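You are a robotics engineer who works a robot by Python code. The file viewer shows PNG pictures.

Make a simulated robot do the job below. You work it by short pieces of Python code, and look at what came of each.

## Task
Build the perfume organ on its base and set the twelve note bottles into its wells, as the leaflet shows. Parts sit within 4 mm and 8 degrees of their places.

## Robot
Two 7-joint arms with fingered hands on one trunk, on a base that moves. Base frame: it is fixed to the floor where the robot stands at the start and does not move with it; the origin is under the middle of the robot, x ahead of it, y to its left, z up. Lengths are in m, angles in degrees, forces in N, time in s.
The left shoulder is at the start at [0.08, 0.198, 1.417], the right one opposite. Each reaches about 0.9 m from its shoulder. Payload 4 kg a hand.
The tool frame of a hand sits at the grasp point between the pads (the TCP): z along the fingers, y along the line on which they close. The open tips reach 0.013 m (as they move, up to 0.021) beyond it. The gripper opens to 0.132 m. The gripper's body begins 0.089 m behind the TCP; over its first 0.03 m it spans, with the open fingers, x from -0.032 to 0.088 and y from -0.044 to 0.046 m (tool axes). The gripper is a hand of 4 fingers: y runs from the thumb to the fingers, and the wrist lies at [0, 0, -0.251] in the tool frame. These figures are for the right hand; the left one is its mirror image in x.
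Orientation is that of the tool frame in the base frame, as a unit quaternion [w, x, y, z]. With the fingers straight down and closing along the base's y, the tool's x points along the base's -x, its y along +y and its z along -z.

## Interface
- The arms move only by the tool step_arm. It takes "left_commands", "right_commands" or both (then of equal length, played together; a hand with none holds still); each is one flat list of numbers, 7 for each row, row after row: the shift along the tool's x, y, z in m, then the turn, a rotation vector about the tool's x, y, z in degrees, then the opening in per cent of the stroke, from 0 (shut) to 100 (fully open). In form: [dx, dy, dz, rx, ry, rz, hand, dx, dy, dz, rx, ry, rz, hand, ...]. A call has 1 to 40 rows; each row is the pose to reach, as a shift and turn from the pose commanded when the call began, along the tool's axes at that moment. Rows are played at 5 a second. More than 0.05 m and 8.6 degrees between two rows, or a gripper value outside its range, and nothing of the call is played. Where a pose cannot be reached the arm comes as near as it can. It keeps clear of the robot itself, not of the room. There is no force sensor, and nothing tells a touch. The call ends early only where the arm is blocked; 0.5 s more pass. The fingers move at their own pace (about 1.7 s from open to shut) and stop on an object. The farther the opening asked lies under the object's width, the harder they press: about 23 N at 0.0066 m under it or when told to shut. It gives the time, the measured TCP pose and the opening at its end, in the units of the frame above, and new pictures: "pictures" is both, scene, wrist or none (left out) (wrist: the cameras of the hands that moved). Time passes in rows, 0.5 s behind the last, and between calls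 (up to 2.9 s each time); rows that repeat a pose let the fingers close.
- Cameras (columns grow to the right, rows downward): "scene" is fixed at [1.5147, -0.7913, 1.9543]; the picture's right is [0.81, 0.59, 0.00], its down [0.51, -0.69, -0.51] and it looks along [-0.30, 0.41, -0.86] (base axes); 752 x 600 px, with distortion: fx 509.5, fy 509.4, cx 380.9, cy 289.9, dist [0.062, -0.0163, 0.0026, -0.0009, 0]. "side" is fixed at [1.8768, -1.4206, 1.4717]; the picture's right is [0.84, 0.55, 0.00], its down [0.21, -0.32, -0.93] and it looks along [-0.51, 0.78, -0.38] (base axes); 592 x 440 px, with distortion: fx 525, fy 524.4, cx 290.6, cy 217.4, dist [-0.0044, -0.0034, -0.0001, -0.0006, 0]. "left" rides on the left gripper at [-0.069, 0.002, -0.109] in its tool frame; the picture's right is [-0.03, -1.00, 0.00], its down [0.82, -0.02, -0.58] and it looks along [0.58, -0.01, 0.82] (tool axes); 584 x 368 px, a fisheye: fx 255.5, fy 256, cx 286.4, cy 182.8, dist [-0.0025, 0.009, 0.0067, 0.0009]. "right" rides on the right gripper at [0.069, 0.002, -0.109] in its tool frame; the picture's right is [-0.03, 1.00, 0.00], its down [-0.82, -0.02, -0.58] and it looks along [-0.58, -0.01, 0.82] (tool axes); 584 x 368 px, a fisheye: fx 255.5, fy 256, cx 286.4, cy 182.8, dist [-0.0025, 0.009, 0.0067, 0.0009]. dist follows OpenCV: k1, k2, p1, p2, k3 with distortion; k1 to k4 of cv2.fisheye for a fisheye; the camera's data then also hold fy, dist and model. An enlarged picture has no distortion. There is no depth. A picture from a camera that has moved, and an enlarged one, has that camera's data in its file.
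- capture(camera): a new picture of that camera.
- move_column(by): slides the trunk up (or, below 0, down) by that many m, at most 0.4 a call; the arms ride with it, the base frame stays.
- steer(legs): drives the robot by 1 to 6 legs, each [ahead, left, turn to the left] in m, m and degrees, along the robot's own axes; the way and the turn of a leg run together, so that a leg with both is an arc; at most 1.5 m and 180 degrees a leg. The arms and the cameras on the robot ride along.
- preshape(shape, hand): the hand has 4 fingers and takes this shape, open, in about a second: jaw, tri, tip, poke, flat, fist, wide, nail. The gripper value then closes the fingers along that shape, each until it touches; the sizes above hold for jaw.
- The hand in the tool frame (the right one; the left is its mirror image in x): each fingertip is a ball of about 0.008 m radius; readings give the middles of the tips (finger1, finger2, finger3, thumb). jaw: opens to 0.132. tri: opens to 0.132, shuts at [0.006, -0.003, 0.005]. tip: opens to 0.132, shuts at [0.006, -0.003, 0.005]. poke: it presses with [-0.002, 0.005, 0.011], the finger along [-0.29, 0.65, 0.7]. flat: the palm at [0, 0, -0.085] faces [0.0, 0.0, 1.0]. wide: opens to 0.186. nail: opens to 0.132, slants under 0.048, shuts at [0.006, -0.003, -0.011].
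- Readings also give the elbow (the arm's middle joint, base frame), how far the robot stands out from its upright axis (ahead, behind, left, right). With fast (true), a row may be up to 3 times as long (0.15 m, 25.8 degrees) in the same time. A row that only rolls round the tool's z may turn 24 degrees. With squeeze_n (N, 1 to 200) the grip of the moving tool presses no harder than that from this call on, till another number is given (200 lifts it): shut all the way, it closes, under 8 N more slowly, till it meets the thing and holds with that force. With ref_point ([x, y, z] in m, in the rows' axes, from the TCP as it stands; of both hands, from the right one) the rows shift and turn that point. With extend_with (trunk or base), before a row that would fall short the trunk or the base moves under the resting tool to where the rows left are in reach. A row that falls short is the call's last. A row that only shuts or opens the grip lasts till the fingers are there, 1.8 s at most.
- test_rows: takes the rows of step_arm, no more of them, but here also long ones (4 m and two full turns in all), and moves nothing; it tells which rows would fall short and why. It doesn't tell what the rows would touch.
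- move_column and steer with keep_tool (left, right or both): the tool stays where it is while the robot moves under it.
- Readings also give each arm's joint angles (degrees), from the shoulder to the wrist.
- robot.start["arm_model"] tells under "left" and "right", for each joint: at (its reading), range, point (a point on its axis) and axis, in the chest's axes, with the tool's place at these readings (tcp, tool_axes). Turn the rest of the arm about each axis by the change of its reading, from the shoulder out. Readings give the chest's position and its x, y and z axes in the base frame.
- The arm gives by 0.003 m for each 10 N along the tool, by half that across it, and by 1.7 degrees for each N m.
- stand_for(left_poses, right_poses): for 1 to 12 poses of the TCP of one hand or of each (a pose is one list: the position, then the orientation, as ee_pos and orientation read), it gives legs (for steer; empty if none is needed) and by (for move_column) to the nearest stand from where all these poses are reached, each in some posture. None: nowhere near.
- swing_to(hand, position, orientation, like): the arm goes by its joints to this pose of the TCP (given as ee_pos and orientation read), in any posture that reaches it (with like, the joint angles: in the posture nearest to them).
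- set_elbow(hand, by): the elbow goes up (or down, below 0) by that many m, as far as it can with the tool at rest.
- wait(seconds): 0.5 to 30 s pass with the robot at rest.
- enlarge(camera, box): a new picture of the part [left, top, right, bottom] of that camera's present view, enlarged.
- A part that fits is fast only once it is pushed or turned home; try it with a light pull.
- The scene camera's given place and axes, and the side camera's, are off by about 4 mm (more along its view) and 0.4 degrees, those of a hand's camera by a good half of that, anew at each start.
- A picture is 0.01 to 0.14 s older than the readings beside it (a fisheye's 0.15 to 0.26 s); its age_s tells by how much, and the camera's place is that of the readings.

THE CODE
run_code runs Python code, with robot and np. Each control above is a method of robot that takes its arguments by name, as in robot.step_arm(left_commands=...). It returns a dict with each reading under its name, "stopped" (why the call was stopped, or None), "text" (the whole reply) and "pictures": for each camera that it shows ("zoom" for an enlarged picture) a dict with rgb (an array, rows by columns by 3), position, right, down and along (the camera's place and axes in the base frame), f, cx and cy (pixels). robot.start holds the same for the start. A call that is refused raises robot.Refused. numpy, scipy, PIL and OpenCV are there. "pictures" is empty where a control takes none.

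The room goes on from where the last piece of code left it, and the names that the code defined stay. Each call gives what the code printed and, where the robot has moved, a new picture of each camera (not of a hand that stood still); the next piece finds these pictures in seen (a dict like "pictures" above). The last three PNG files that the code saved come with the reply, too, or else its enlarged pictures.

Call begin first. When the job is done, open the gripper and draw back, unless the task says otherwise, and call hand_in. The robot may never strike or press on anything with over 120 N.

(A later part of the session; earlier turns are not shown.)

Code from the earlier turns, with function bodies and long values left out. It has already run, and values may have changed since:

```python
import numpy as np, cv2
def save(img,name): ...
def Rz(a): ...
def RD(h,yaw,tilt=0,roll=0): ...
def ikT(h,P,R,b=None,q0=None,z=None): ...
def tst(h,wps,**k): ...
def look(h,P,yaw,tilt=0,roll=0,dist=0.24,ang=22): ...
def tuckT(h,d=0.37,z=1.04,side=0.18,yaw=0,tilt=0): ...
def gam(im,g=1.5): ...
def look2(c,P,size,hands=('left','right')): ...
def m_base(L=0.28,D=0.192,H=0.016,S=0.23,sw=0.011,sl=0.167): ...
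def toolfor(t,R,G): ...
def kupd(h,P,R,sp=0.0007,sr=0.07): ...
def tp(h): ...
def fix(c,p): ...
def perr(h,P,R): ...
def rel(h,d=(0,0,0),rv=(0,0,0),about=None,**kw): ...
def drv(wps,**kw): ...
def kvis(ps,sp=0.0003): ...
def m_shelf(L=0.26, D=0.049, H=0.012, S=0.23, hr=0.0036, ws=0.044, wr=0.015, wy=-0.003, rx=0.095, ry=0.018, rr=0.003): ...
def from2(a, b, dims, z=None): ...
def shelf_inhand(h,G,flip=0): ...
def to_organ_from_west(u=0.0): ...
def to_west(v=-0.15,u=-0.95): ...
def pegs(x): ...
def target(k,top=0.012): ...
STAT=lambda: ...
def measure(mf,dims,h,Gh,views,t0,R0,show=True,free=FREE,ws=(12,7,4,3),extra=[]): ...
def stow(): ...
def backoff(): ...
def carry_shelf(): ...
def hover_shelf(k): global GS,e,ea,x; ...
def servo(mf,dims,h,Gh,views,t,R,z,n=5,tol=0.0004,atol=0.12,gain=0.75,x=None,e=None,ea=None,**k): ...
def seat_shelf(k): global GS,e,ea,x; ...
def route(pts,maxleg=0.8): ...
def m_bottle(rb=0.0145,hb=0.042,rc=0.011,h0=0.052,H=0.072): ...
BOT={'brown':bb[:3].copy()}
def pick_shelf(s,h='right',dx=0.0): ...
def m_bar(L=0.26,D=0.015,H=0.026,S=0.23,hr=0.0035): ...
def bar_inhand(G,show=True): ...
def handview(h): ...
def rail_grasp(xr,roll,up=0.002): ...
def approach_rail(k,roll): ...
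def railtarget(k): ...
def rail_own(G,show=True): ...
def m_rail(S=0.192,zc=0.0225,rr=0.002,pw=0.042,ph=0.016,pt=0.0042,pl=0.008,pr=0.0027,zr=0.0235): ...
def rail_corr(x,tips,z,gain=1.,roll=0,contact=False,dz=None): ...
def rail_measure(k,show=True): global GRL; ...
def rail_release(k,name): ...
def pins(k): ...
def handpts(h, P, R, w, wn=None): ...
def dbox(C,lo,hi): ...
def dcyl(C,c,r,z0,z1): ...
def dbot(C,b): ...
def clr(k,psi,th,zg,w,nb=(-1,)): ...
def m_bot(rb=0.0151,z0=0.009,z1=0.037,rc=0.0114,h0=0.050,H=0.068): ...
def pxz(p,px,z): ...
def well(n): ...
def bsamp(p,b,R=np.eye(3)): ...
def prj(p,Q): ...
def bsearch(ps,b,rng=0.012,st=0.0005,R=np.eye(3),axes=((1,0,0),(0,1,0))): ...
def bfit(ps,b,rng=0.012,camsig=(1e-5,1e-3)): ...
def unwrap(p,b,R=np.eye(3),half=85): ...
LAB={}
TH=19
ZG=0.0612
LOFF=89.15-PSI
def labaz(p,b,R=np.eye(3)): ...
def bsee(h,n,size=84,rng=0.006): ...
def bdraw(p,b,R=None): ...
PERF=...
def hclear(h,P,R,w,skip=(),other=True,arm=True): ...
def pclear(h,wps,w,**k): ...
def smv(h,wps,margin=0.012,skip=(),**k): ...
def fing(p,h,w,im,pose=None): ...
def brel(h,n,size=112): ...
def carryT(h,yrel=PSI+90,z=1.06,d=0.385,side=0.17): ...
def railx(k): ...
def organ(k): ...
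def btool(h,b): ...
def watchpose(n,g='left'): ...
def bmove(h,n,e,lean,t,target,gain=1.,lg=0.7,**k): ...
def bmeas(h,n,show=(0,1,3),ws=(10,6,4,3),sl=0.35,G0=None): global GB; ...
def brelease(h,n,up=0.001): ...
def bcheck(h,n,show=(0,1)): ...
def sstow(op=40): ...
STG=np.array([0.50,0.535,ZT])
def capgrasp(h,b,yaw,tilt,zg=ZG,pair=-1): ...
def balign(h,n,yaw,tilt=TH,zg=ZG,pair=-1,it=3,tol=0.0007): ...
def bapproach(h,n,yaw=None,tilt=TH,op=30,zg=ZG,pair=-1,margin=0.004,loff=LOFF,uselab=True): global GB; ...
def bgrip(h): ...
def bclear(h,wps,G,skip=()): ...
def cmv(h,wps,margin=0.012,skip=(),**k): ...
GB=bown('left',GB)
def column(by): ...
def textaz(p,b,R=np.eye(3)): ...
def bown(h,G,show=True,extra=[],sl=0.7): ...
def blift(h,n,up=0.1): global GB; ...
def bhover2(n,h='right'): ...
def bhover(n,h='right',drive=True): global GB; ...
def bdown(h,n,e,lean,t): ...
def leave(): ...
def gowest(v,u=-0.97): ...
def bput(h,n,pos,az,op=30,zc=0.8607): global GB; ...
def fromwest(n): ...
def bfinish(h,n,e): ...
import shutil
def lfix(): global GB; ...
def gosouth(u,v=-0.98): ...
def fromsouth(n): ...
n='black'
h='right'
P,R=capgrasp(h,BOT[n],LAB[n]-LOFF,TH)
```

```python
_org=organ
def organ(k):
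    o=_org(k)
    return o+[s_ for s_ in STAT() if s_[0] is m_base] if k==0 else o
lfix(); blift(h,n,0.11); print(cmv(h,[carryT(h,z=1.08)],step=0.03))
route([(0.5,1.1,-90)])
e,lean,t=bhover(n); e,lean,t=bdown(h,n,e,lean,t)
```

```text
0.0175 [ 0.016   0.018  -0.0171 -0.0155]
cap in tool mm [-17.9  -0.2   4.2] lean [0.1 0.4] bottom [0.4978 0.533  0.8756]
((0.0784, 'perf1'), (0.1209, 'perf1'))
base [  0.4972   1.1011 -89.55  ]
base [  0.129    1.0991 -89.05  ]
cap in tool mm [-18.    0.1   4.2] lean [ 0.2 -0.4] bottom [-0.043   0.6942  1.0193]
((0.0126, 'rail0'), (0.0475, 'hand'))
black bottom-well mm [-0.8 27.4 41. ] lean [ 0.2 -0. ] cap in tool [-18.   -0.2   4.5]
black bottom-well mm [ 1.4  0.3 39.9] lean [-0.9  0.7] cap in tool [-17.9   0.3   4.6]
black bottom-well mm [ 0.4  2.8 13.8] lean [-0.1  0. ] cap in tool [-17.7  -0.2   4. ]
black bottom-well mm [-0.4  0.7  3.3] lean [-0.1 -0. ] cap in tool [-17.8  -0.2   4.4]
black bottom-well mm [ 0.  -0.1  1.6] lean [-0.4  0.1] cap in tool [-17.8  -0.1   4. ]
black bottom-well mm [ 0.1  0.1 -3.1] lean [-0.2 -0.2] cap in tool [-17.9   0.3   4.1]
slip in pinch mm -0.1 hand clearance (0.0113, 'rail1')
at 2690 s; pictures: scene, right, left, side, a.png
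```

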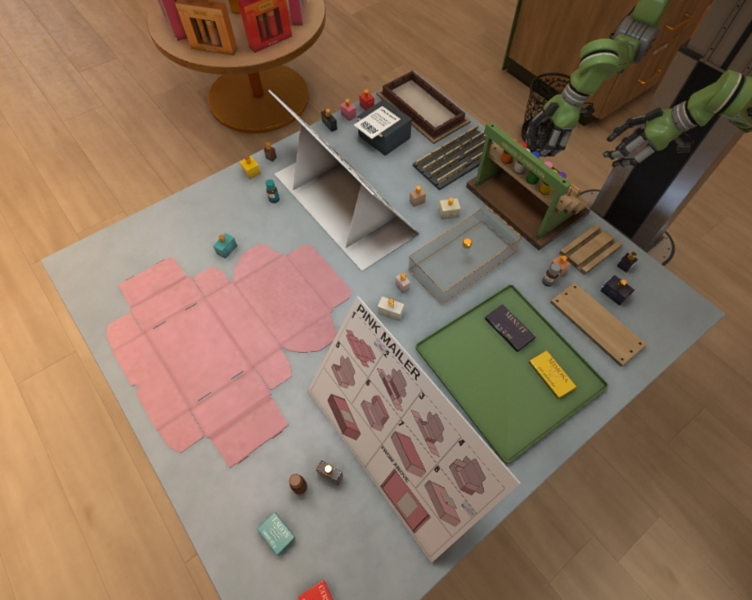

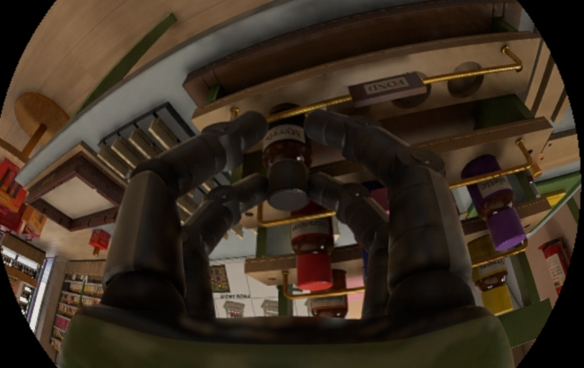

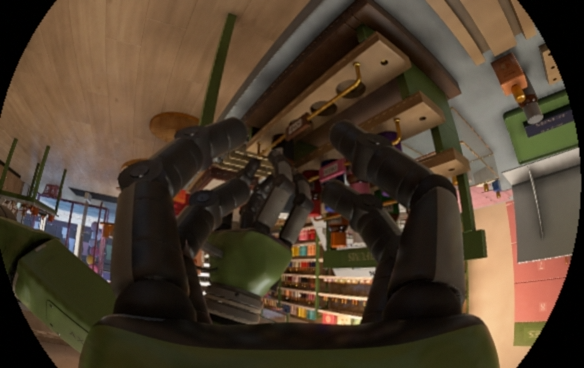

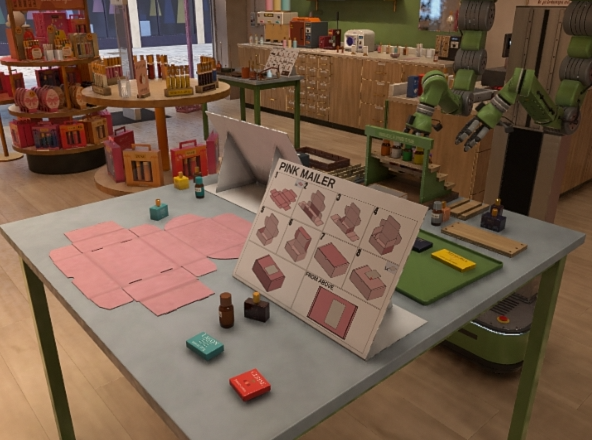

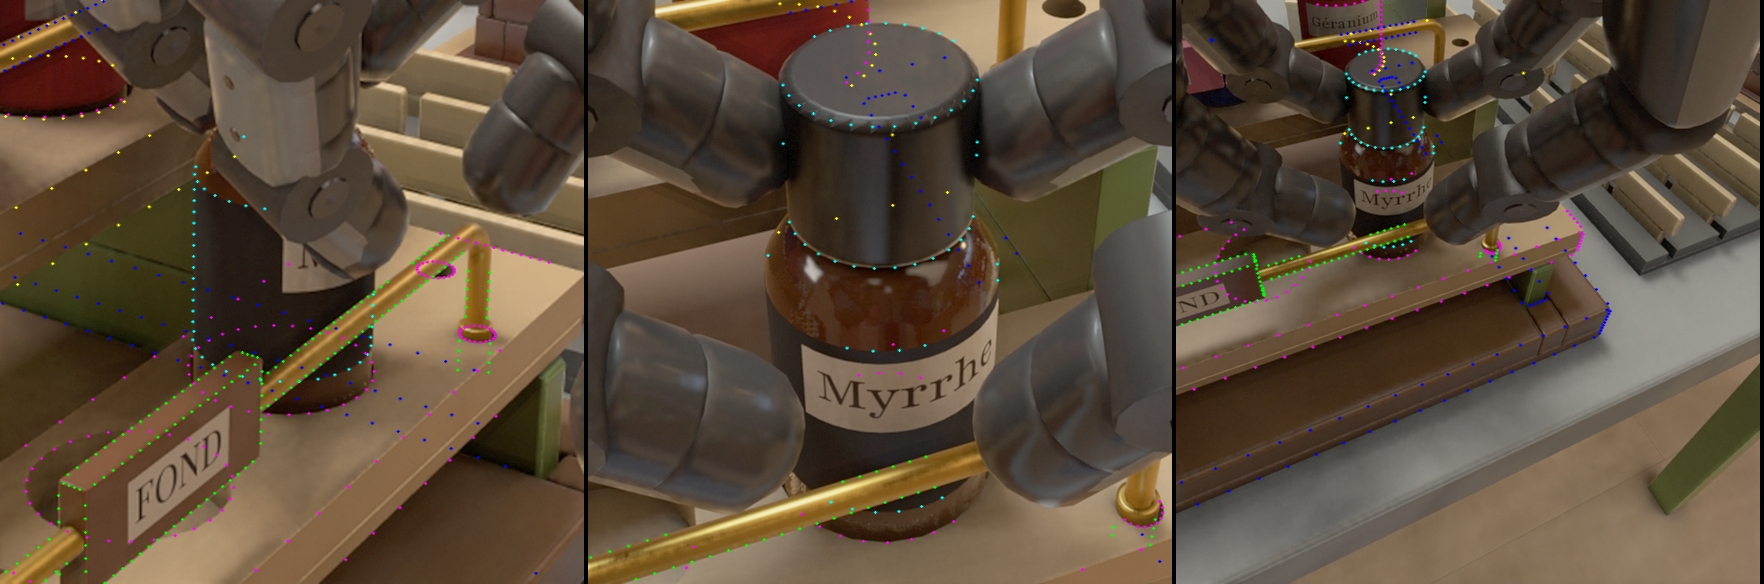

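```python
bfinish(h,n,e); shutil.copy('a.png','r.png')
leave(); route([(0.2,1.0,-90)])
n='grey'; h='left'; PERF[13]=np.array([0.2615,0.389])
P,R=look(h,BOT[n]+[0,0,0.03],-120,tilt=TH,dist=0.27,ang=10); print(P,smv(h,[([0.36,0.5,1.08],R,40),(P,R)]))
p=bsee(h,n,rng=0.01); pov=look2(h,BOT[n]+[0,0,0.04],200)
for pr_ in (-1,1):
    print(pr_,[(yw,)+min(hclear(h,capgrasp(h,BOT[n],yw,TH,ZG,pr_)[0]+[0,0,dz],RD(h,yw,TH),0.038,skip=(n,'table'),other=False) for dz in (0,0.05,0.1)) for yw in range(-210,-80,15)])
save(gam(pov['rgb'])[::-1,::-1],'a.png')
```

```text
opening 0.0291
black bottom-well mm [-0.2 -0.4 -7.7] lean [0.1 0.1] label 86.0 (246)
base [  0.2057   1.0004 -90.55  ]
[0.2862 0.366  1.0457] (0.0466, 'bar')
grey at [0.2697 0.3436 0.8598] moved mm [-0.4  0.7] score 0.53
-1 [(-210, 0.0104, 'perf13'), (-195, 0.0075, 'perf13'), (-180, 0.0022, 'perf13'), (-165, 0.0007, 'perf13'), (-150, -0.0015, 'perf13'), (-135, -0.0058, 'perf13'), (-120, -0.0155, 'perf13'), (-105, -0.0064, 'perf13'), (-90, -0.0015, 'perf13')]
1 [(-210, 0.0049, 'perf13'), (-195, 0.0075, 'perf13'), (-180, 0.0022, 'perf13'), (-165, 0.0007, 'perf13'), (-150, 0.0032, 'perf13'), (-135, 0.0095, 'perf13'), (-120, 0.0116, 'perf13'), (-105, 0.0152, 'perf13'), (-90, 0.0199, 'perf13')]
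at 2713 s; pictures: scene, right, left, side, r.png, a.png
```

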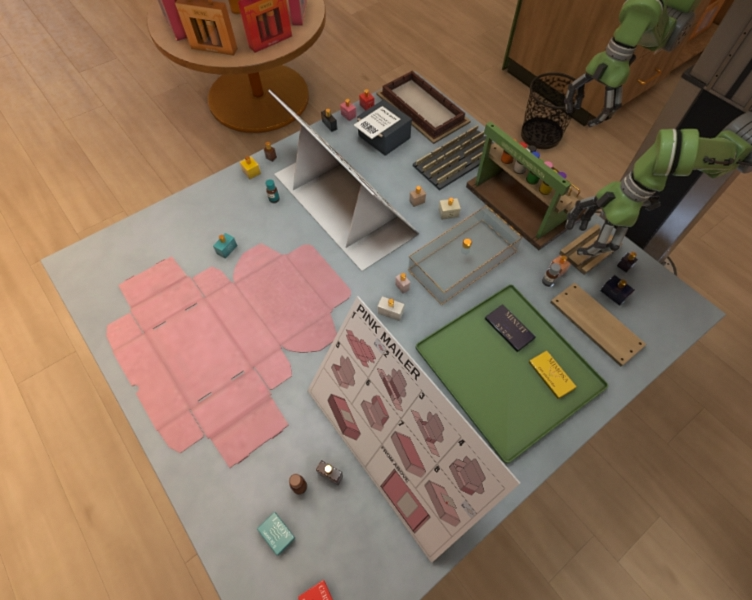

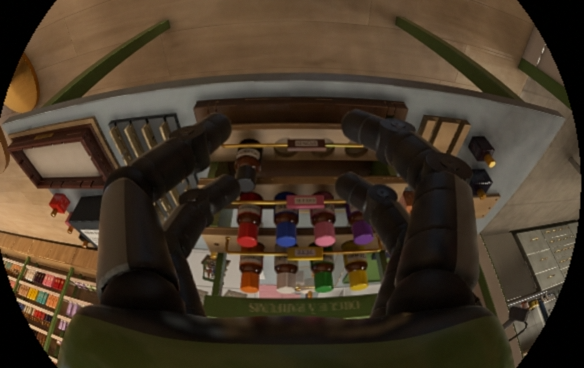

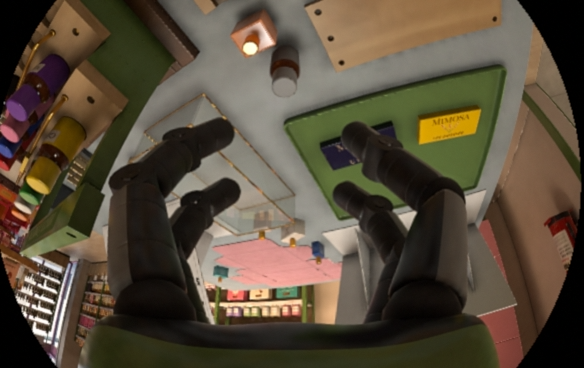

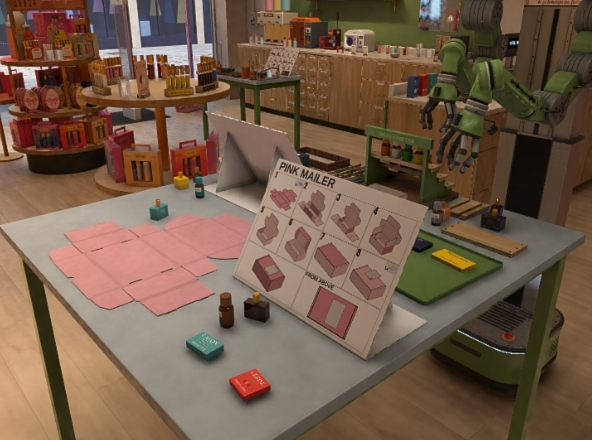

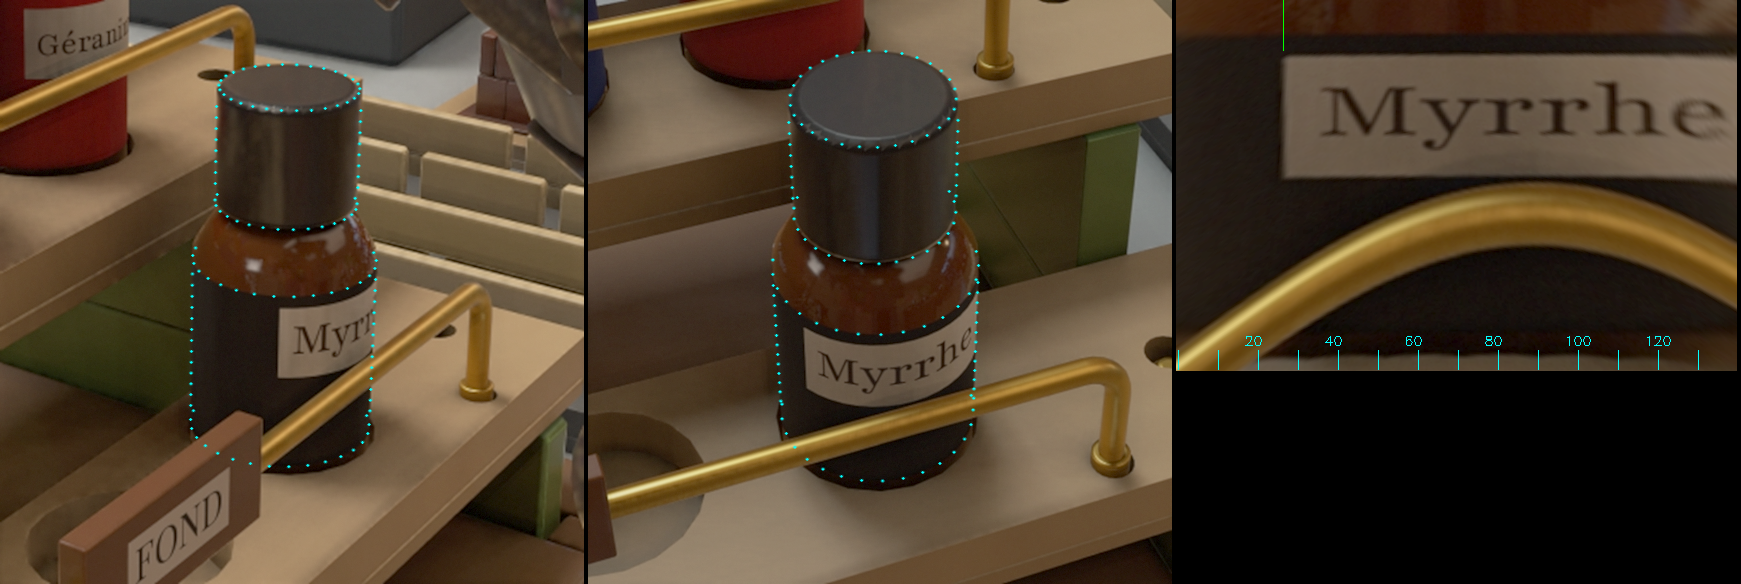

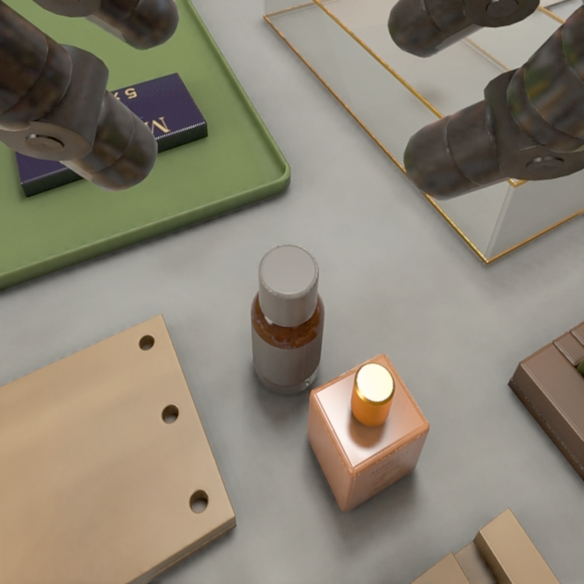

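```python
b=bapproach(h,n,-115,op=28,pair=1,uselab=False,zg=0.060)
```

```text
grey at [0.2694 0.3434 0.8598] moved mm [-0.2 -0.2] score 0.46
label 30.6 (8), was -92
(0.0272, 'perf13')
(0.0129, 'perf13')
b [0.2689 0.3438 0.861 ] 0.52 grasp err mm (tool) [-0.8 -1.2 -1.2]
b [0.2694 0.3439 0.8607] 0.51 grasp err mm (tool) [ 0.   0.2 -0.4]
at 2720 s; pictures: scene, left, side, a.png
```

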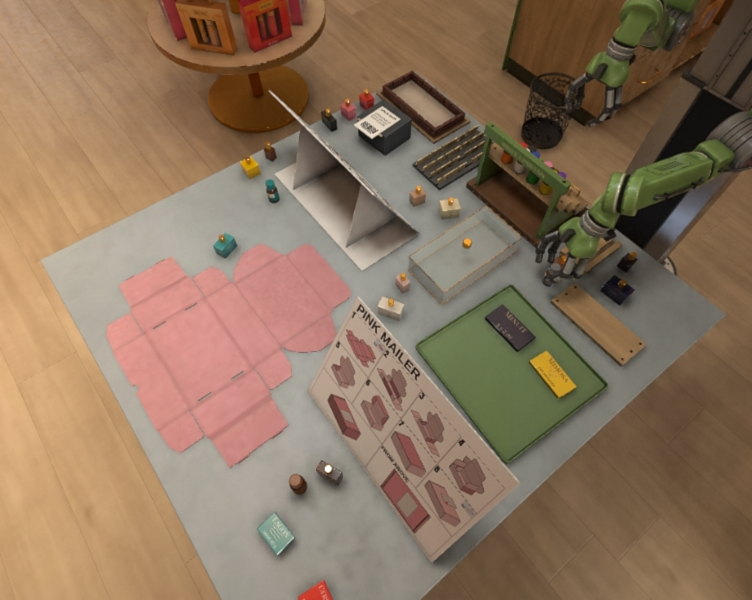

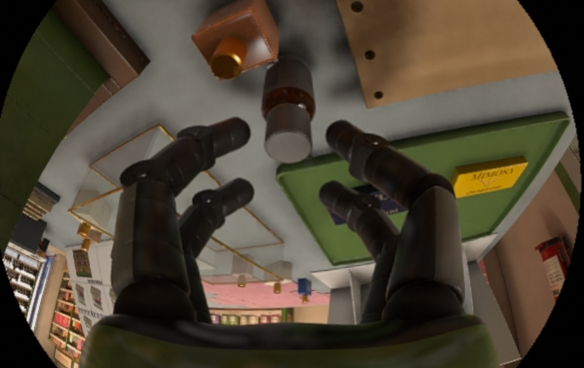

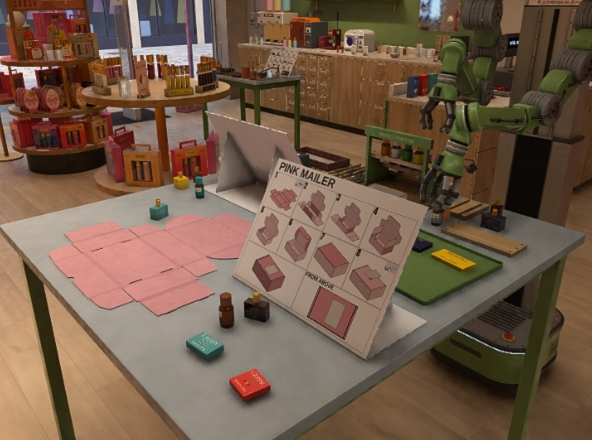

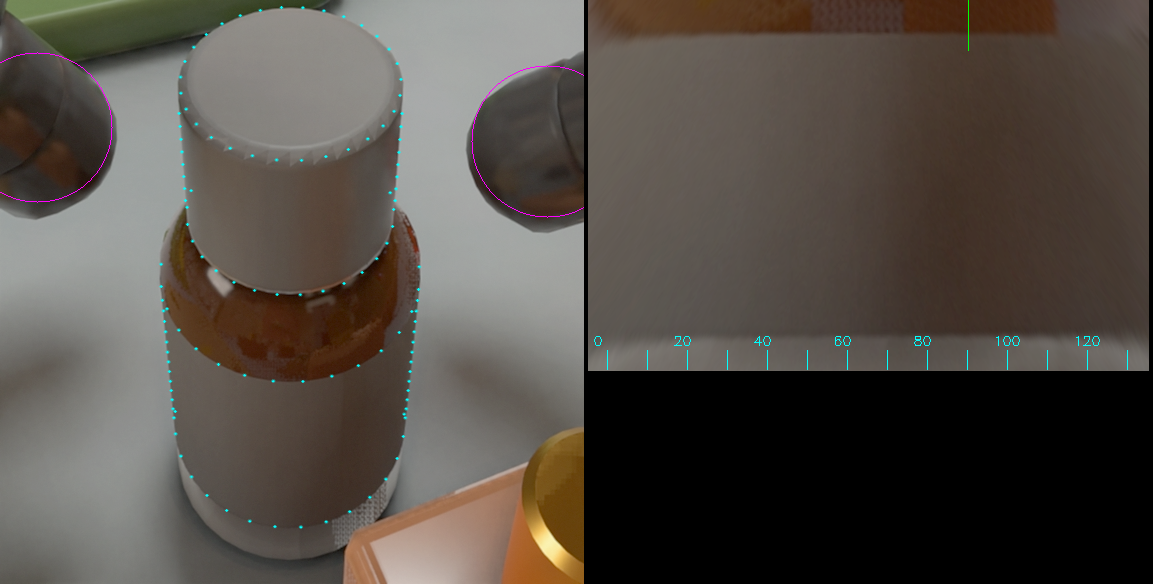

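```python
blift(h,n,0.12)
print(cmv(h,[([0.36,0.42,1.07],RD(h,-112,TH)),carryT(h,z=1.08)],step=0.03))
route([(0.5,1.01,-90)])
p=bput('left',n,STG,-168)
P,R=tp('left'); smv('left',[(P+[0.1,0.02,0.04],R,40),tuckT('left',d=0.34,z=1.06,side=0.19,tilt=12)])
h='right'
P,R=capgrasp(h,BOT[n],LAB[n]-LOFF,TH); print(smv(h,[(P+[-0.03,0.02,0.12],R,30),(P+[0,0,0.07],R)],skip=(n,)))
b=bapproach(h,n,loff=LOFF+1.5)
```

```text
0.018 [ 0.0175  0.0125 -0.0144 -0.0168]
cap in tool mm [-17.7   0.1   5.1] lean [-0.5 -1. ] bottom [0.27   0.3453 0.8753]
((0.0553, 'perf13'), (0.0555, 'bar'))
base [  0.5019   1.0115 -89.95  ]
cap in tool mm [-18.1   0.2   5.7] lean [-1.1 -2.1] bottom [0.677  0.6435 1.0081]
((0.0949, 'perf0'), (0.0895, 'perf0'))
cap in tool mm [-18.9   0.7   4.8] lean [-0.6 -0.4] bottom [0.5017 0.5349 0.8856]
cap in tool mm [-18.4   0.5   6.2] lean [-0.9  0.2] bottom [0.5002 0.5352 0.8637]
cap in tool mm [-17.7   0.1   5.7] lean [-0.7  0.6] bottom [0.5012 0.5355 0.8615]
slip mm 0.5
grey at [0.4994 0.5359 0.8598] moved mm [0.2 1.1] score 0.44
(0.0918, 'perf0')
grey at [0.4995 0.5348 0.8598] moved mm [ 0.1 -1.1] score 0.49
label -173.5 (88), was -168
(0.06, 'perf0')
(0.0418, 'table')
b [0.4984 0.5348 0.8611] 0.45 grasp err mm (tool) [-0.7 -0.6  1.8]
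b [0.4984 0.5356 0.8605] 0.49 grasp err mm (tool) [-0.9 -0.7 -0.1]
b [0.4989 0.5356 0.8609] 0.46 grasp err mm (tool) [ 0.2 -0.1  0.3]
at 2769 s; pictures: scene, right, left, side, a.png
```

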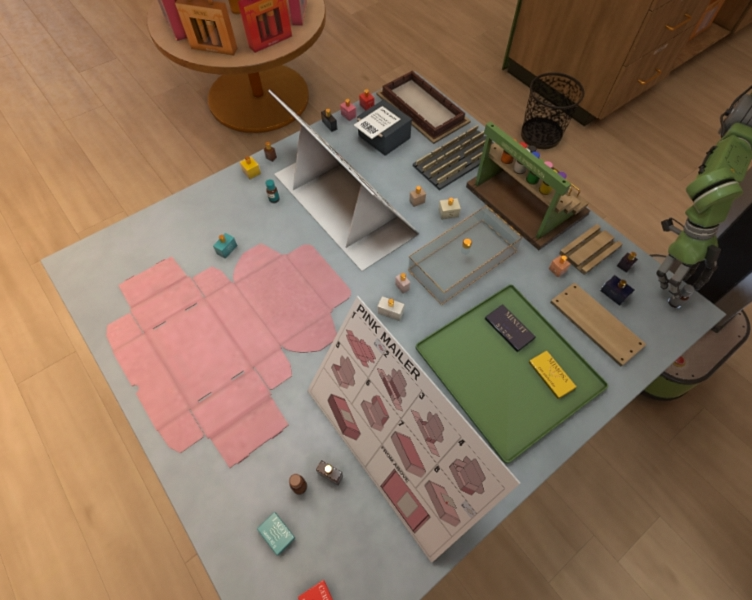

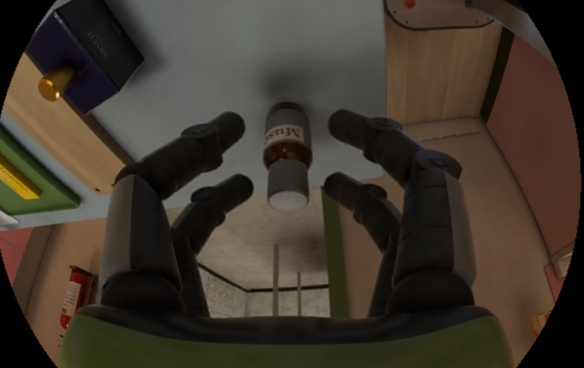

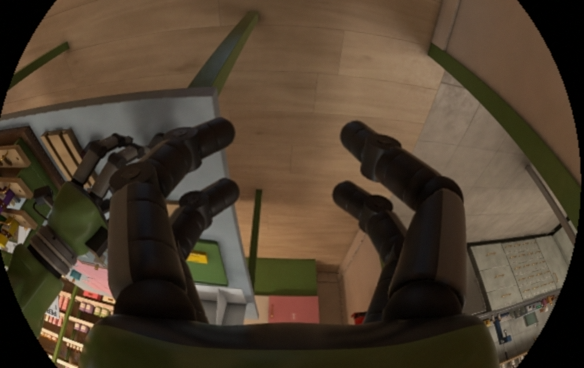

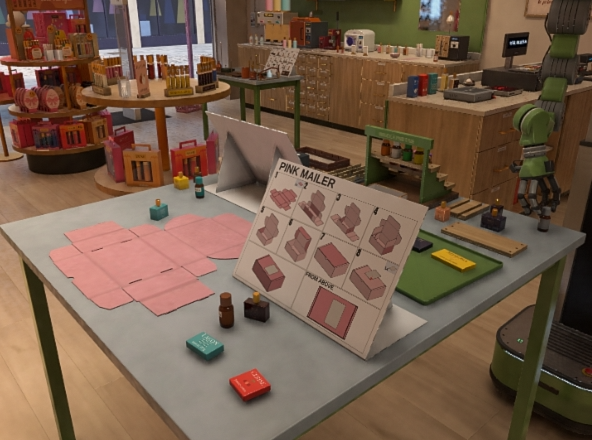

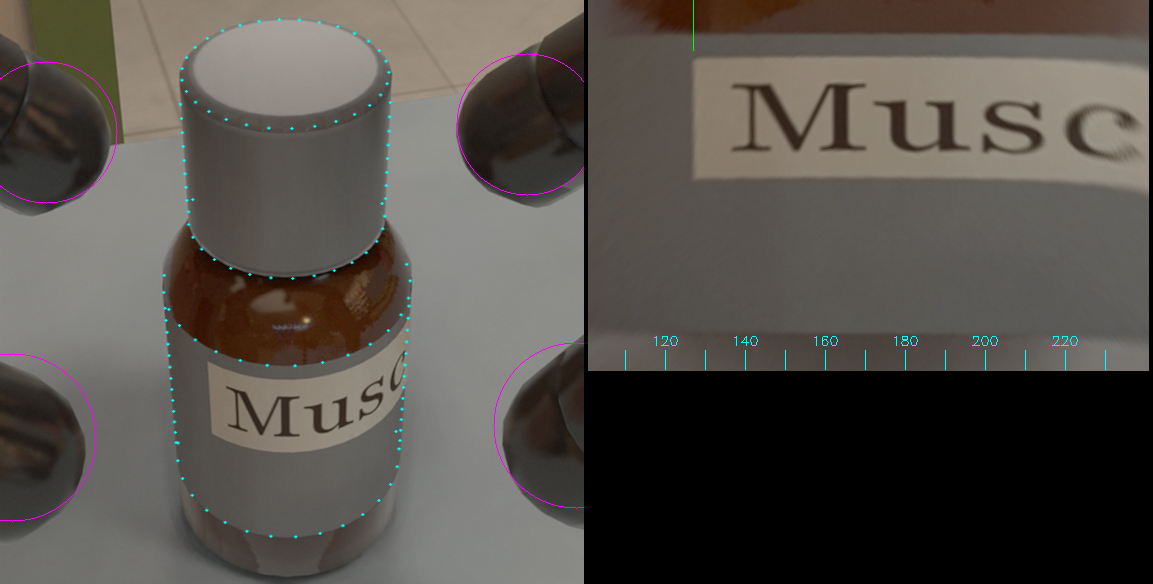

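```python
lfix(); blift(h,n,0.11); print(cmv(h,[carryT(h,z=1.08)],step=0.03))
route([(0.5,1.1,-90)])
e,lean,t=bhover(n); e,lean,t=bdown(h,n,e,lean,t)
```

```text
0.016 [ 0.0172  0.0179 -0.0167 -0.0157]
cap in tool mm [-18.3   0.1   5.4] lean [ 0.6 -0. ] bottom [0.4986 0.5351 0.875 ]
((0.0765, 'perf1'), (0.1208, 'perf1'))
base [  0.4974   1.099  -89.75  ]
base [  0.1842   1.1012 -90.05  ]
cap in tool mm [-17.9   0.1   4.4] lean [ 0.1 -0.4] bottom [0.005  0.6982 1.0206]
((0.0068, 'plate0'), (0.0464, 'hand'))
grey bottom-well mm [-0.5 28.8 43.5] lean [0.2 0.1] cap in tool [-17.9   0.1   4.6]
grey bottom-well mm [ 0.5  2.6 37.9] lean [ 0.2 -0.1] cap in tool [-17.8   0.1   4.5]
grey bottom-well mm [ 0.6  0.7 13.7] lean [0.1 0.1] cap in tool [-17.9   0.    4.6]
grey bottom-well mm [-0.4 -0.2  3. ] lean [-0.1  0.2] cap in tool [-17.8   0.    4.5]
grey bottom-well mm [ 0.6 -1.2 -2.9] lean [-0.1  0.2] cap in tool [-18.6   0.9   4.5]
slip in pinch mm -0.0 hand clearance (0.0058, 'black')
at 2811 s; pictures: scene, right, left, side, a.png
```

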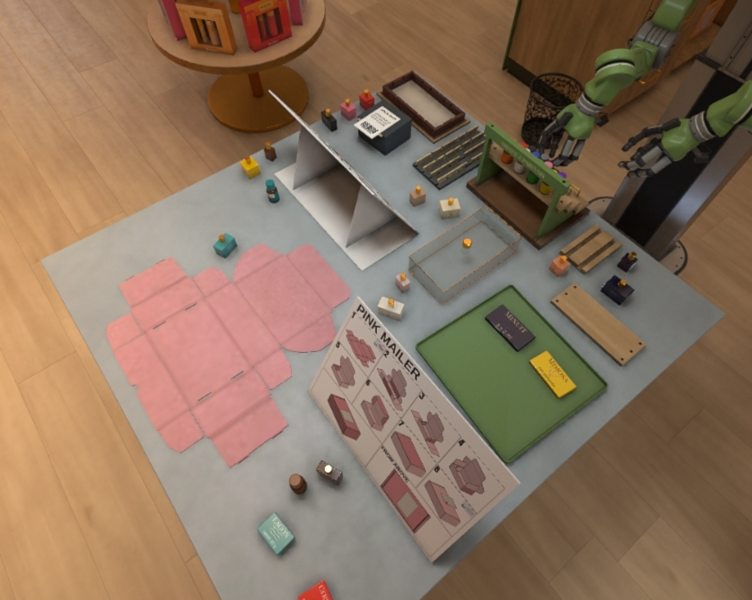

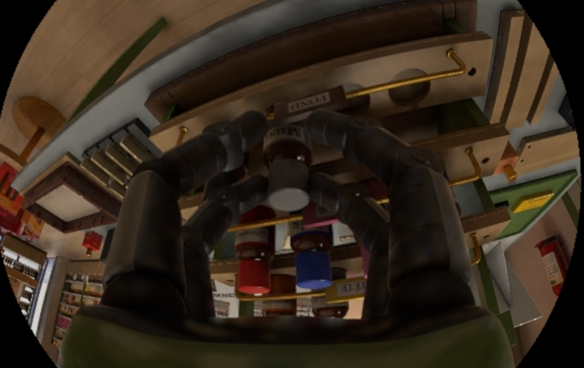

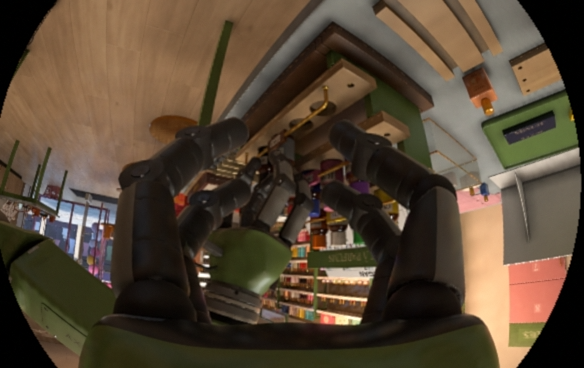

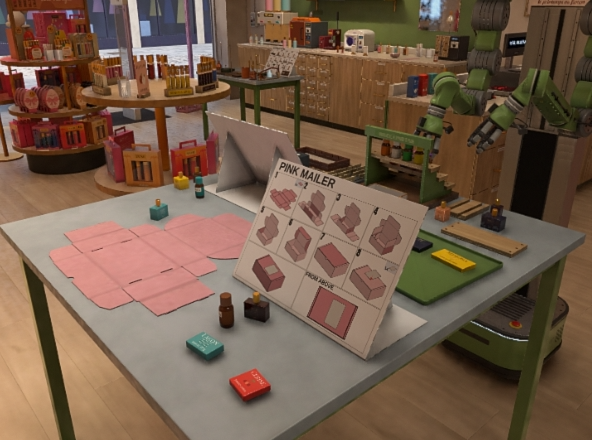

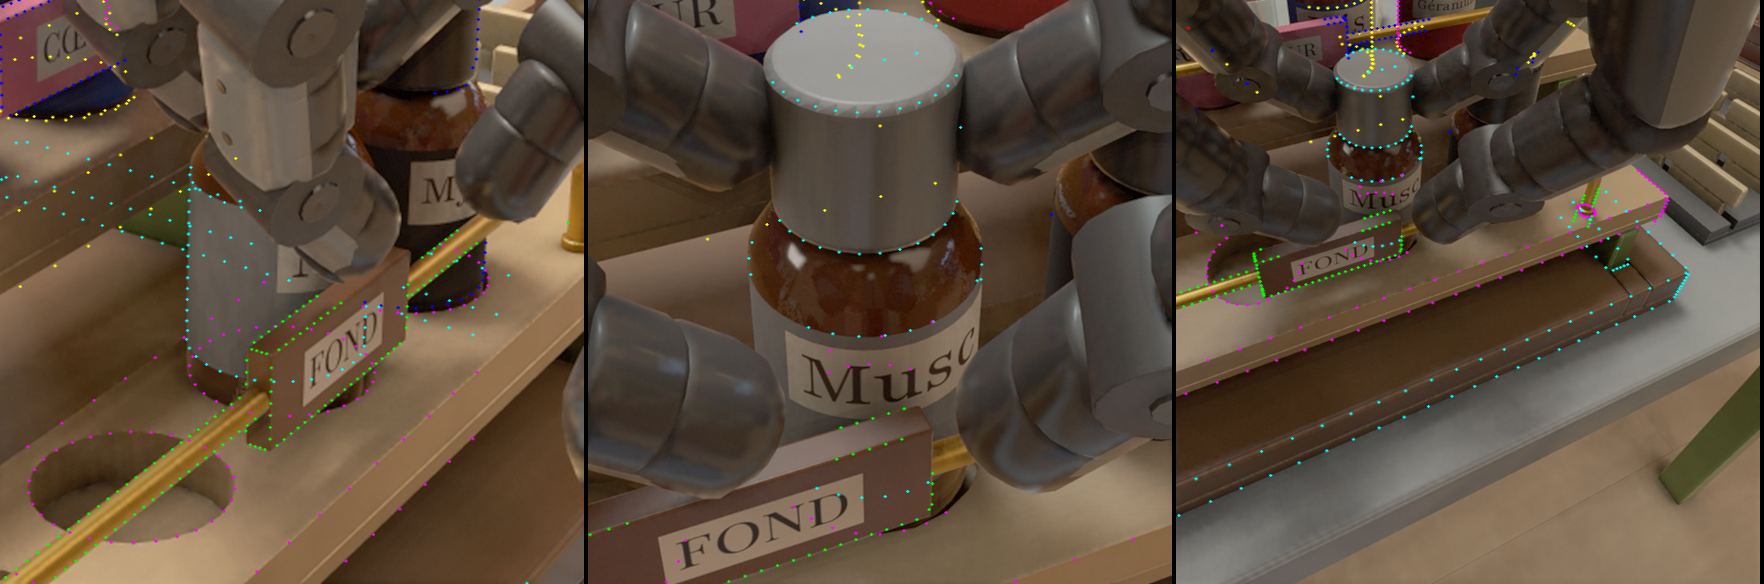

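```python
rel(h,[-0.0003,0.0006,-0.001],step=0.0015,quiet=True,contact=True); e=e+[0,0,-0.001]
bfinish(h,n,e)
leave(); gosouth(0.04)
n='brown'
P,R=capgrasp(h,BOT[n],LAB[n]-LOFF-1.5,TH); print([hclear(h,P,R,w_,skip=(n,'table')) for w_ in (0.034,0.04)],ikT(h,P,R)); print(tst(h,[(P+[0,0,0.1],R),(P,R)]))
```

```text
opening 0.0272
grey bottom-well mm [-0.2  0.4 -7.6] lean [0.  0.2] label 87.7 (55)
base [ -0.9852   1.0841 -90.75  ]
base [-0.9739 -1.0799  0.95  ]
base [ 0.0406 -0.9827 90.45  ]
[(0.0204, 'perf12'), (0.0195, 'perf12')] (array([ -5.,   9.,  22.,  71., 123., 117., 119.]), np.float64(0.0), np.float64(0.0))
every row is in reach
at 2872 s; pictures: scene, right, left, side, a.png
```

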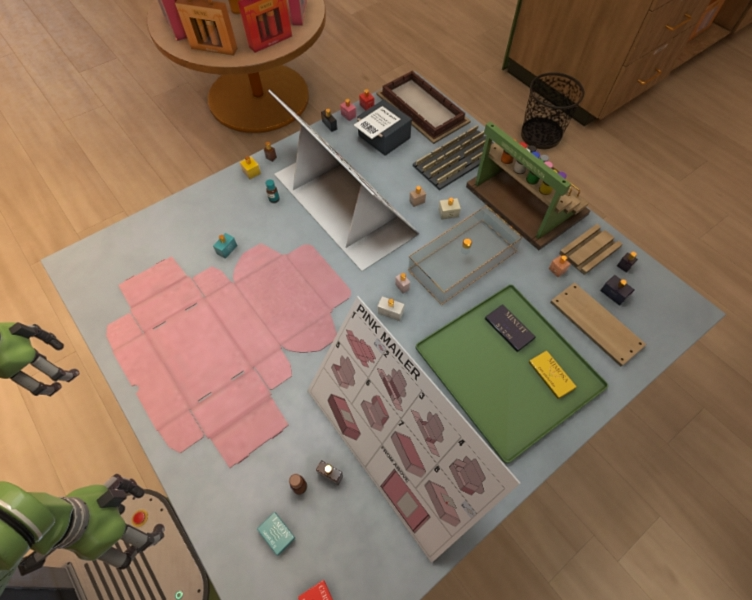

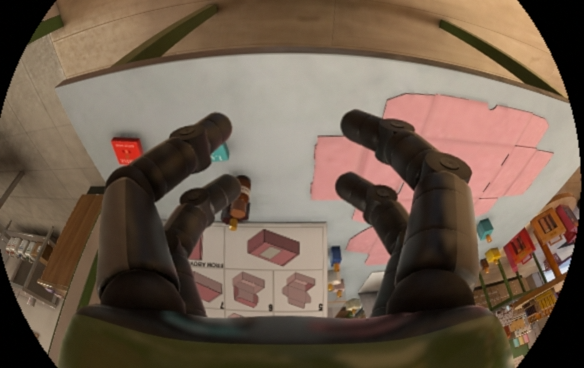

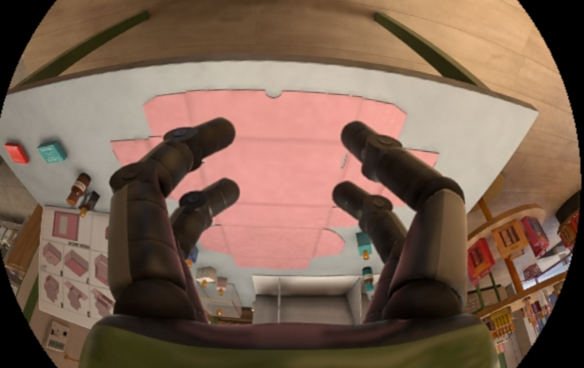

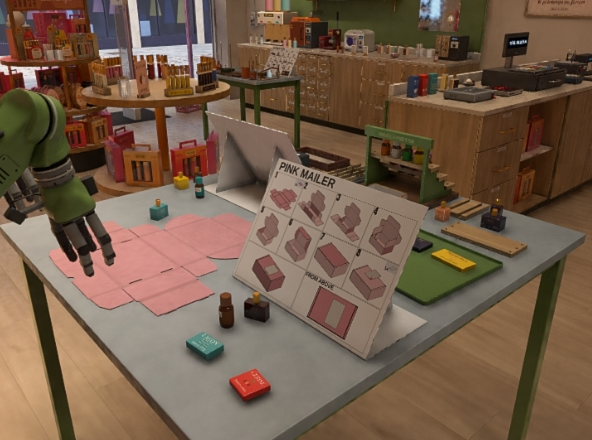

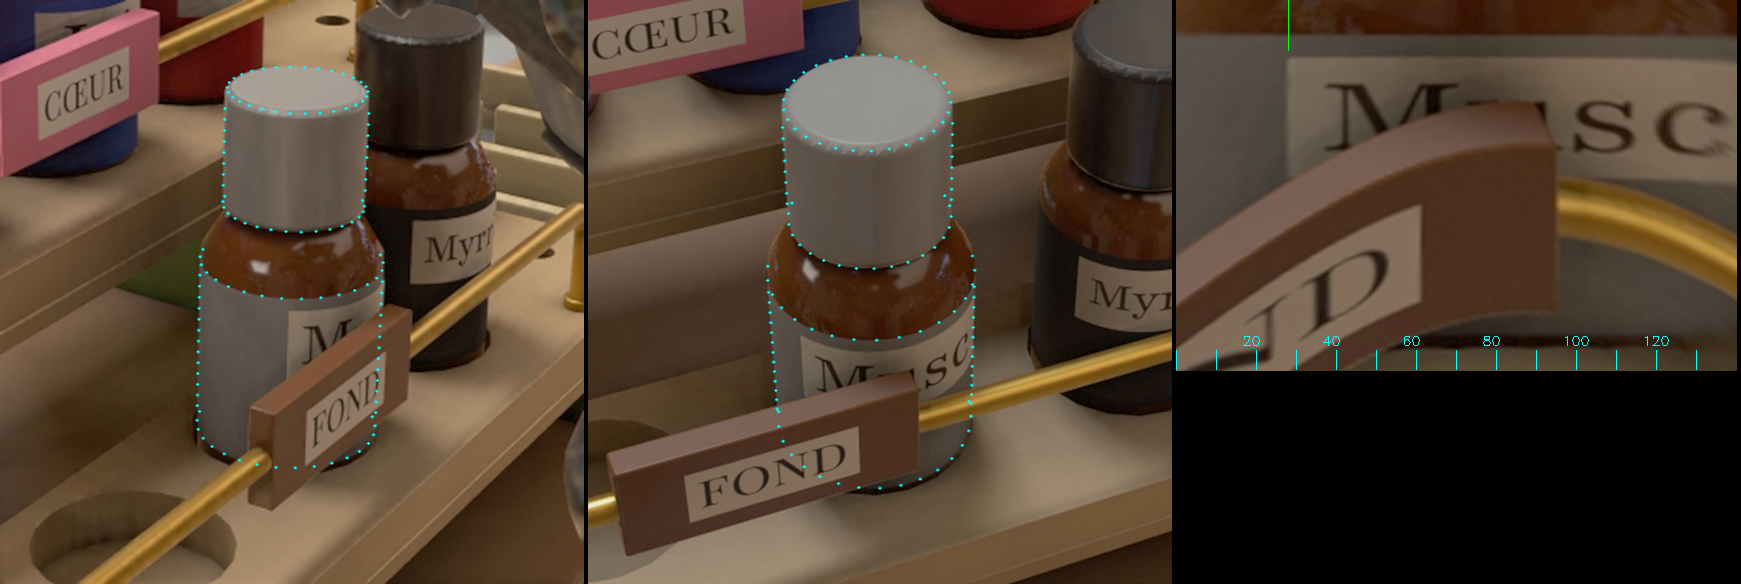

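```python
print(smv(h,[(P+[-0.02,-0.02,0.11],R,30)])); b=bapproach(h,n,loff=LOFF+1.5)
```

```text
(0.098, 'brown')
brown at [ 0.2831 -0.4146  0.8598] moved mm [1.  0.6] score 0.50
label -132.0 (217), was -135.0
(0.0356, 'perf12')
(0.0202, 'perf12')
b [ 0.2831 -0.4143  0.8613] 0.49 grasp err mm (tool) [ 0.1 -0.5  1.1]
at 2881 s; pictures: scene, right, side, a.png
```

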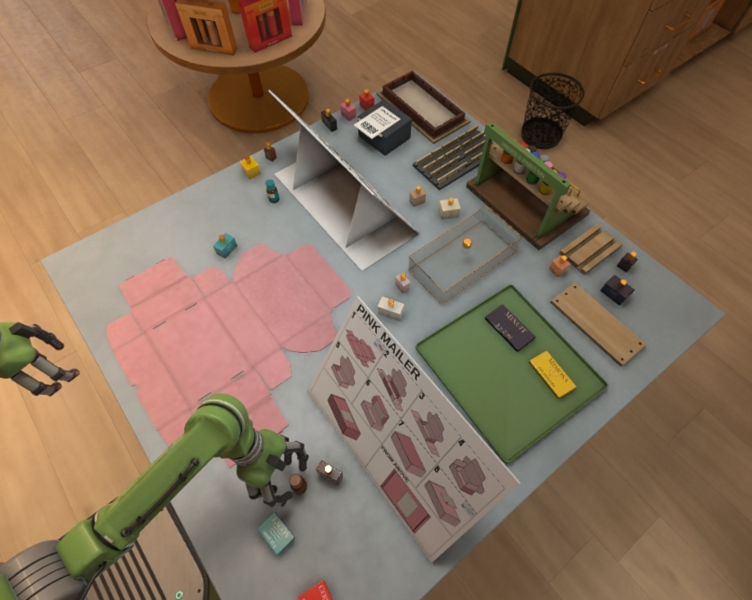

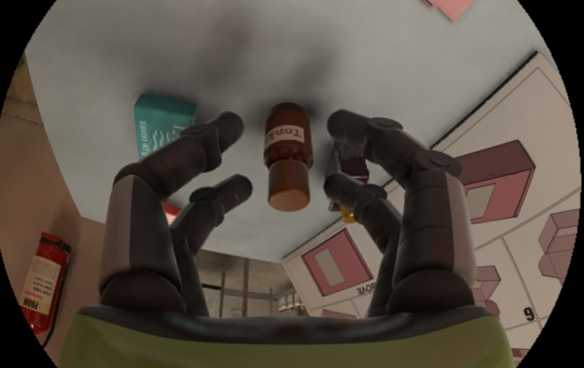

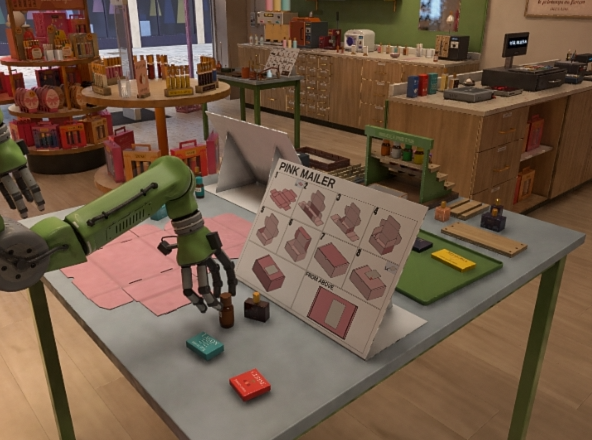

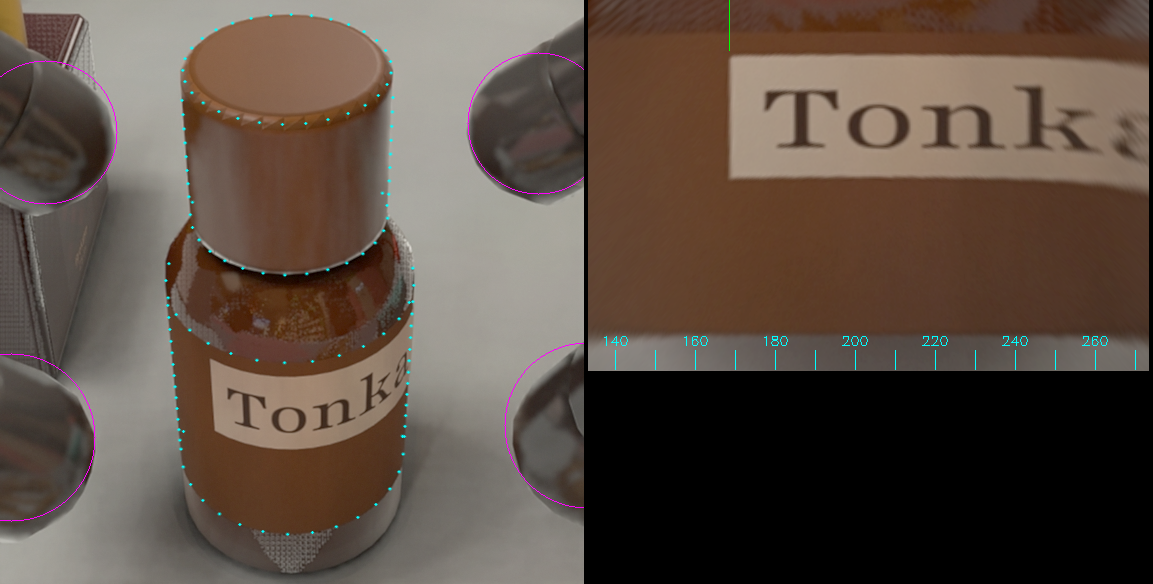

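```python
lfix(); blift(h,n,0.11)
print(cmv(h,[carryT(h,z=1.08)],step=0.03))
fromsouth(n); e,lean,t=bhover(n); e,lean,t=bdown(h,n,e,lean,t)
```

```text
0.0173 [ 0.0165  0.0175 -0.0178 -0.0175]
cap in tool mm [-18.3   0.2   4.2] lean [-0.1  0.6] bottom [ 0.2829 -0.4153  0.8764]
((0.0594, 'perf12'), (0.1189, 'perf12'))
base [-0.9776 -1.0758 91.05  ]
base [-0.985  -0.2015 -1.35  ]
base [-0.9879  1.0864  0.05  ]
base [  0.2308   1.0977 -91.25  ]
base [  0.2286   1.1003 -89.85  ]
cap in tool mm [-18.2   0.1   4.5] lean [ 0.2 -0.3] bottom [0.0555 0.7021 1.0207]
((0.0066, 'plate0'), (0.044, 'hand'))
brown bottom-well mm [-0.7 29.2 41.2] lean [ 0.3 -0.1] cap in tool [-18.3  -0.2   4.9]
brown bottom-well mm [ 1.9  1.1 39.5] lean [-0.4  0.3] cap in tool [-18.3   0.1   4.9]
brown bottom-well mm [ 0.9  0.3 15.3] lean [ 0.2 -0.2] cap in tool [-18.    0.5   4.4]
brown bottom-well mm [-0.8  1.4  3.5] lean [ 0.  -0.1] cap in tool [-18.1   0.1   4.7]
brown bottom-well mm [0.1 0.7 1.7] lean [-0.4  0.2] cap in tool [-18.1  -0.    4.6]
brown bottom-well mm [-0.2 -0.1  1.6] lean [-0.2  0.1] cap in tool [-18.   -0.1   4.7]
brown bottom-well mm [ 0.6 -0.6 -2.8] lean [-0.6  0.5] cap in tool [-18.5   0.2   4.4]
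slip in pinch mm 0.4 hand clearance (0.0057, 'grey')
at 3099 s; pictures: scene, right, left, side, a.png
```

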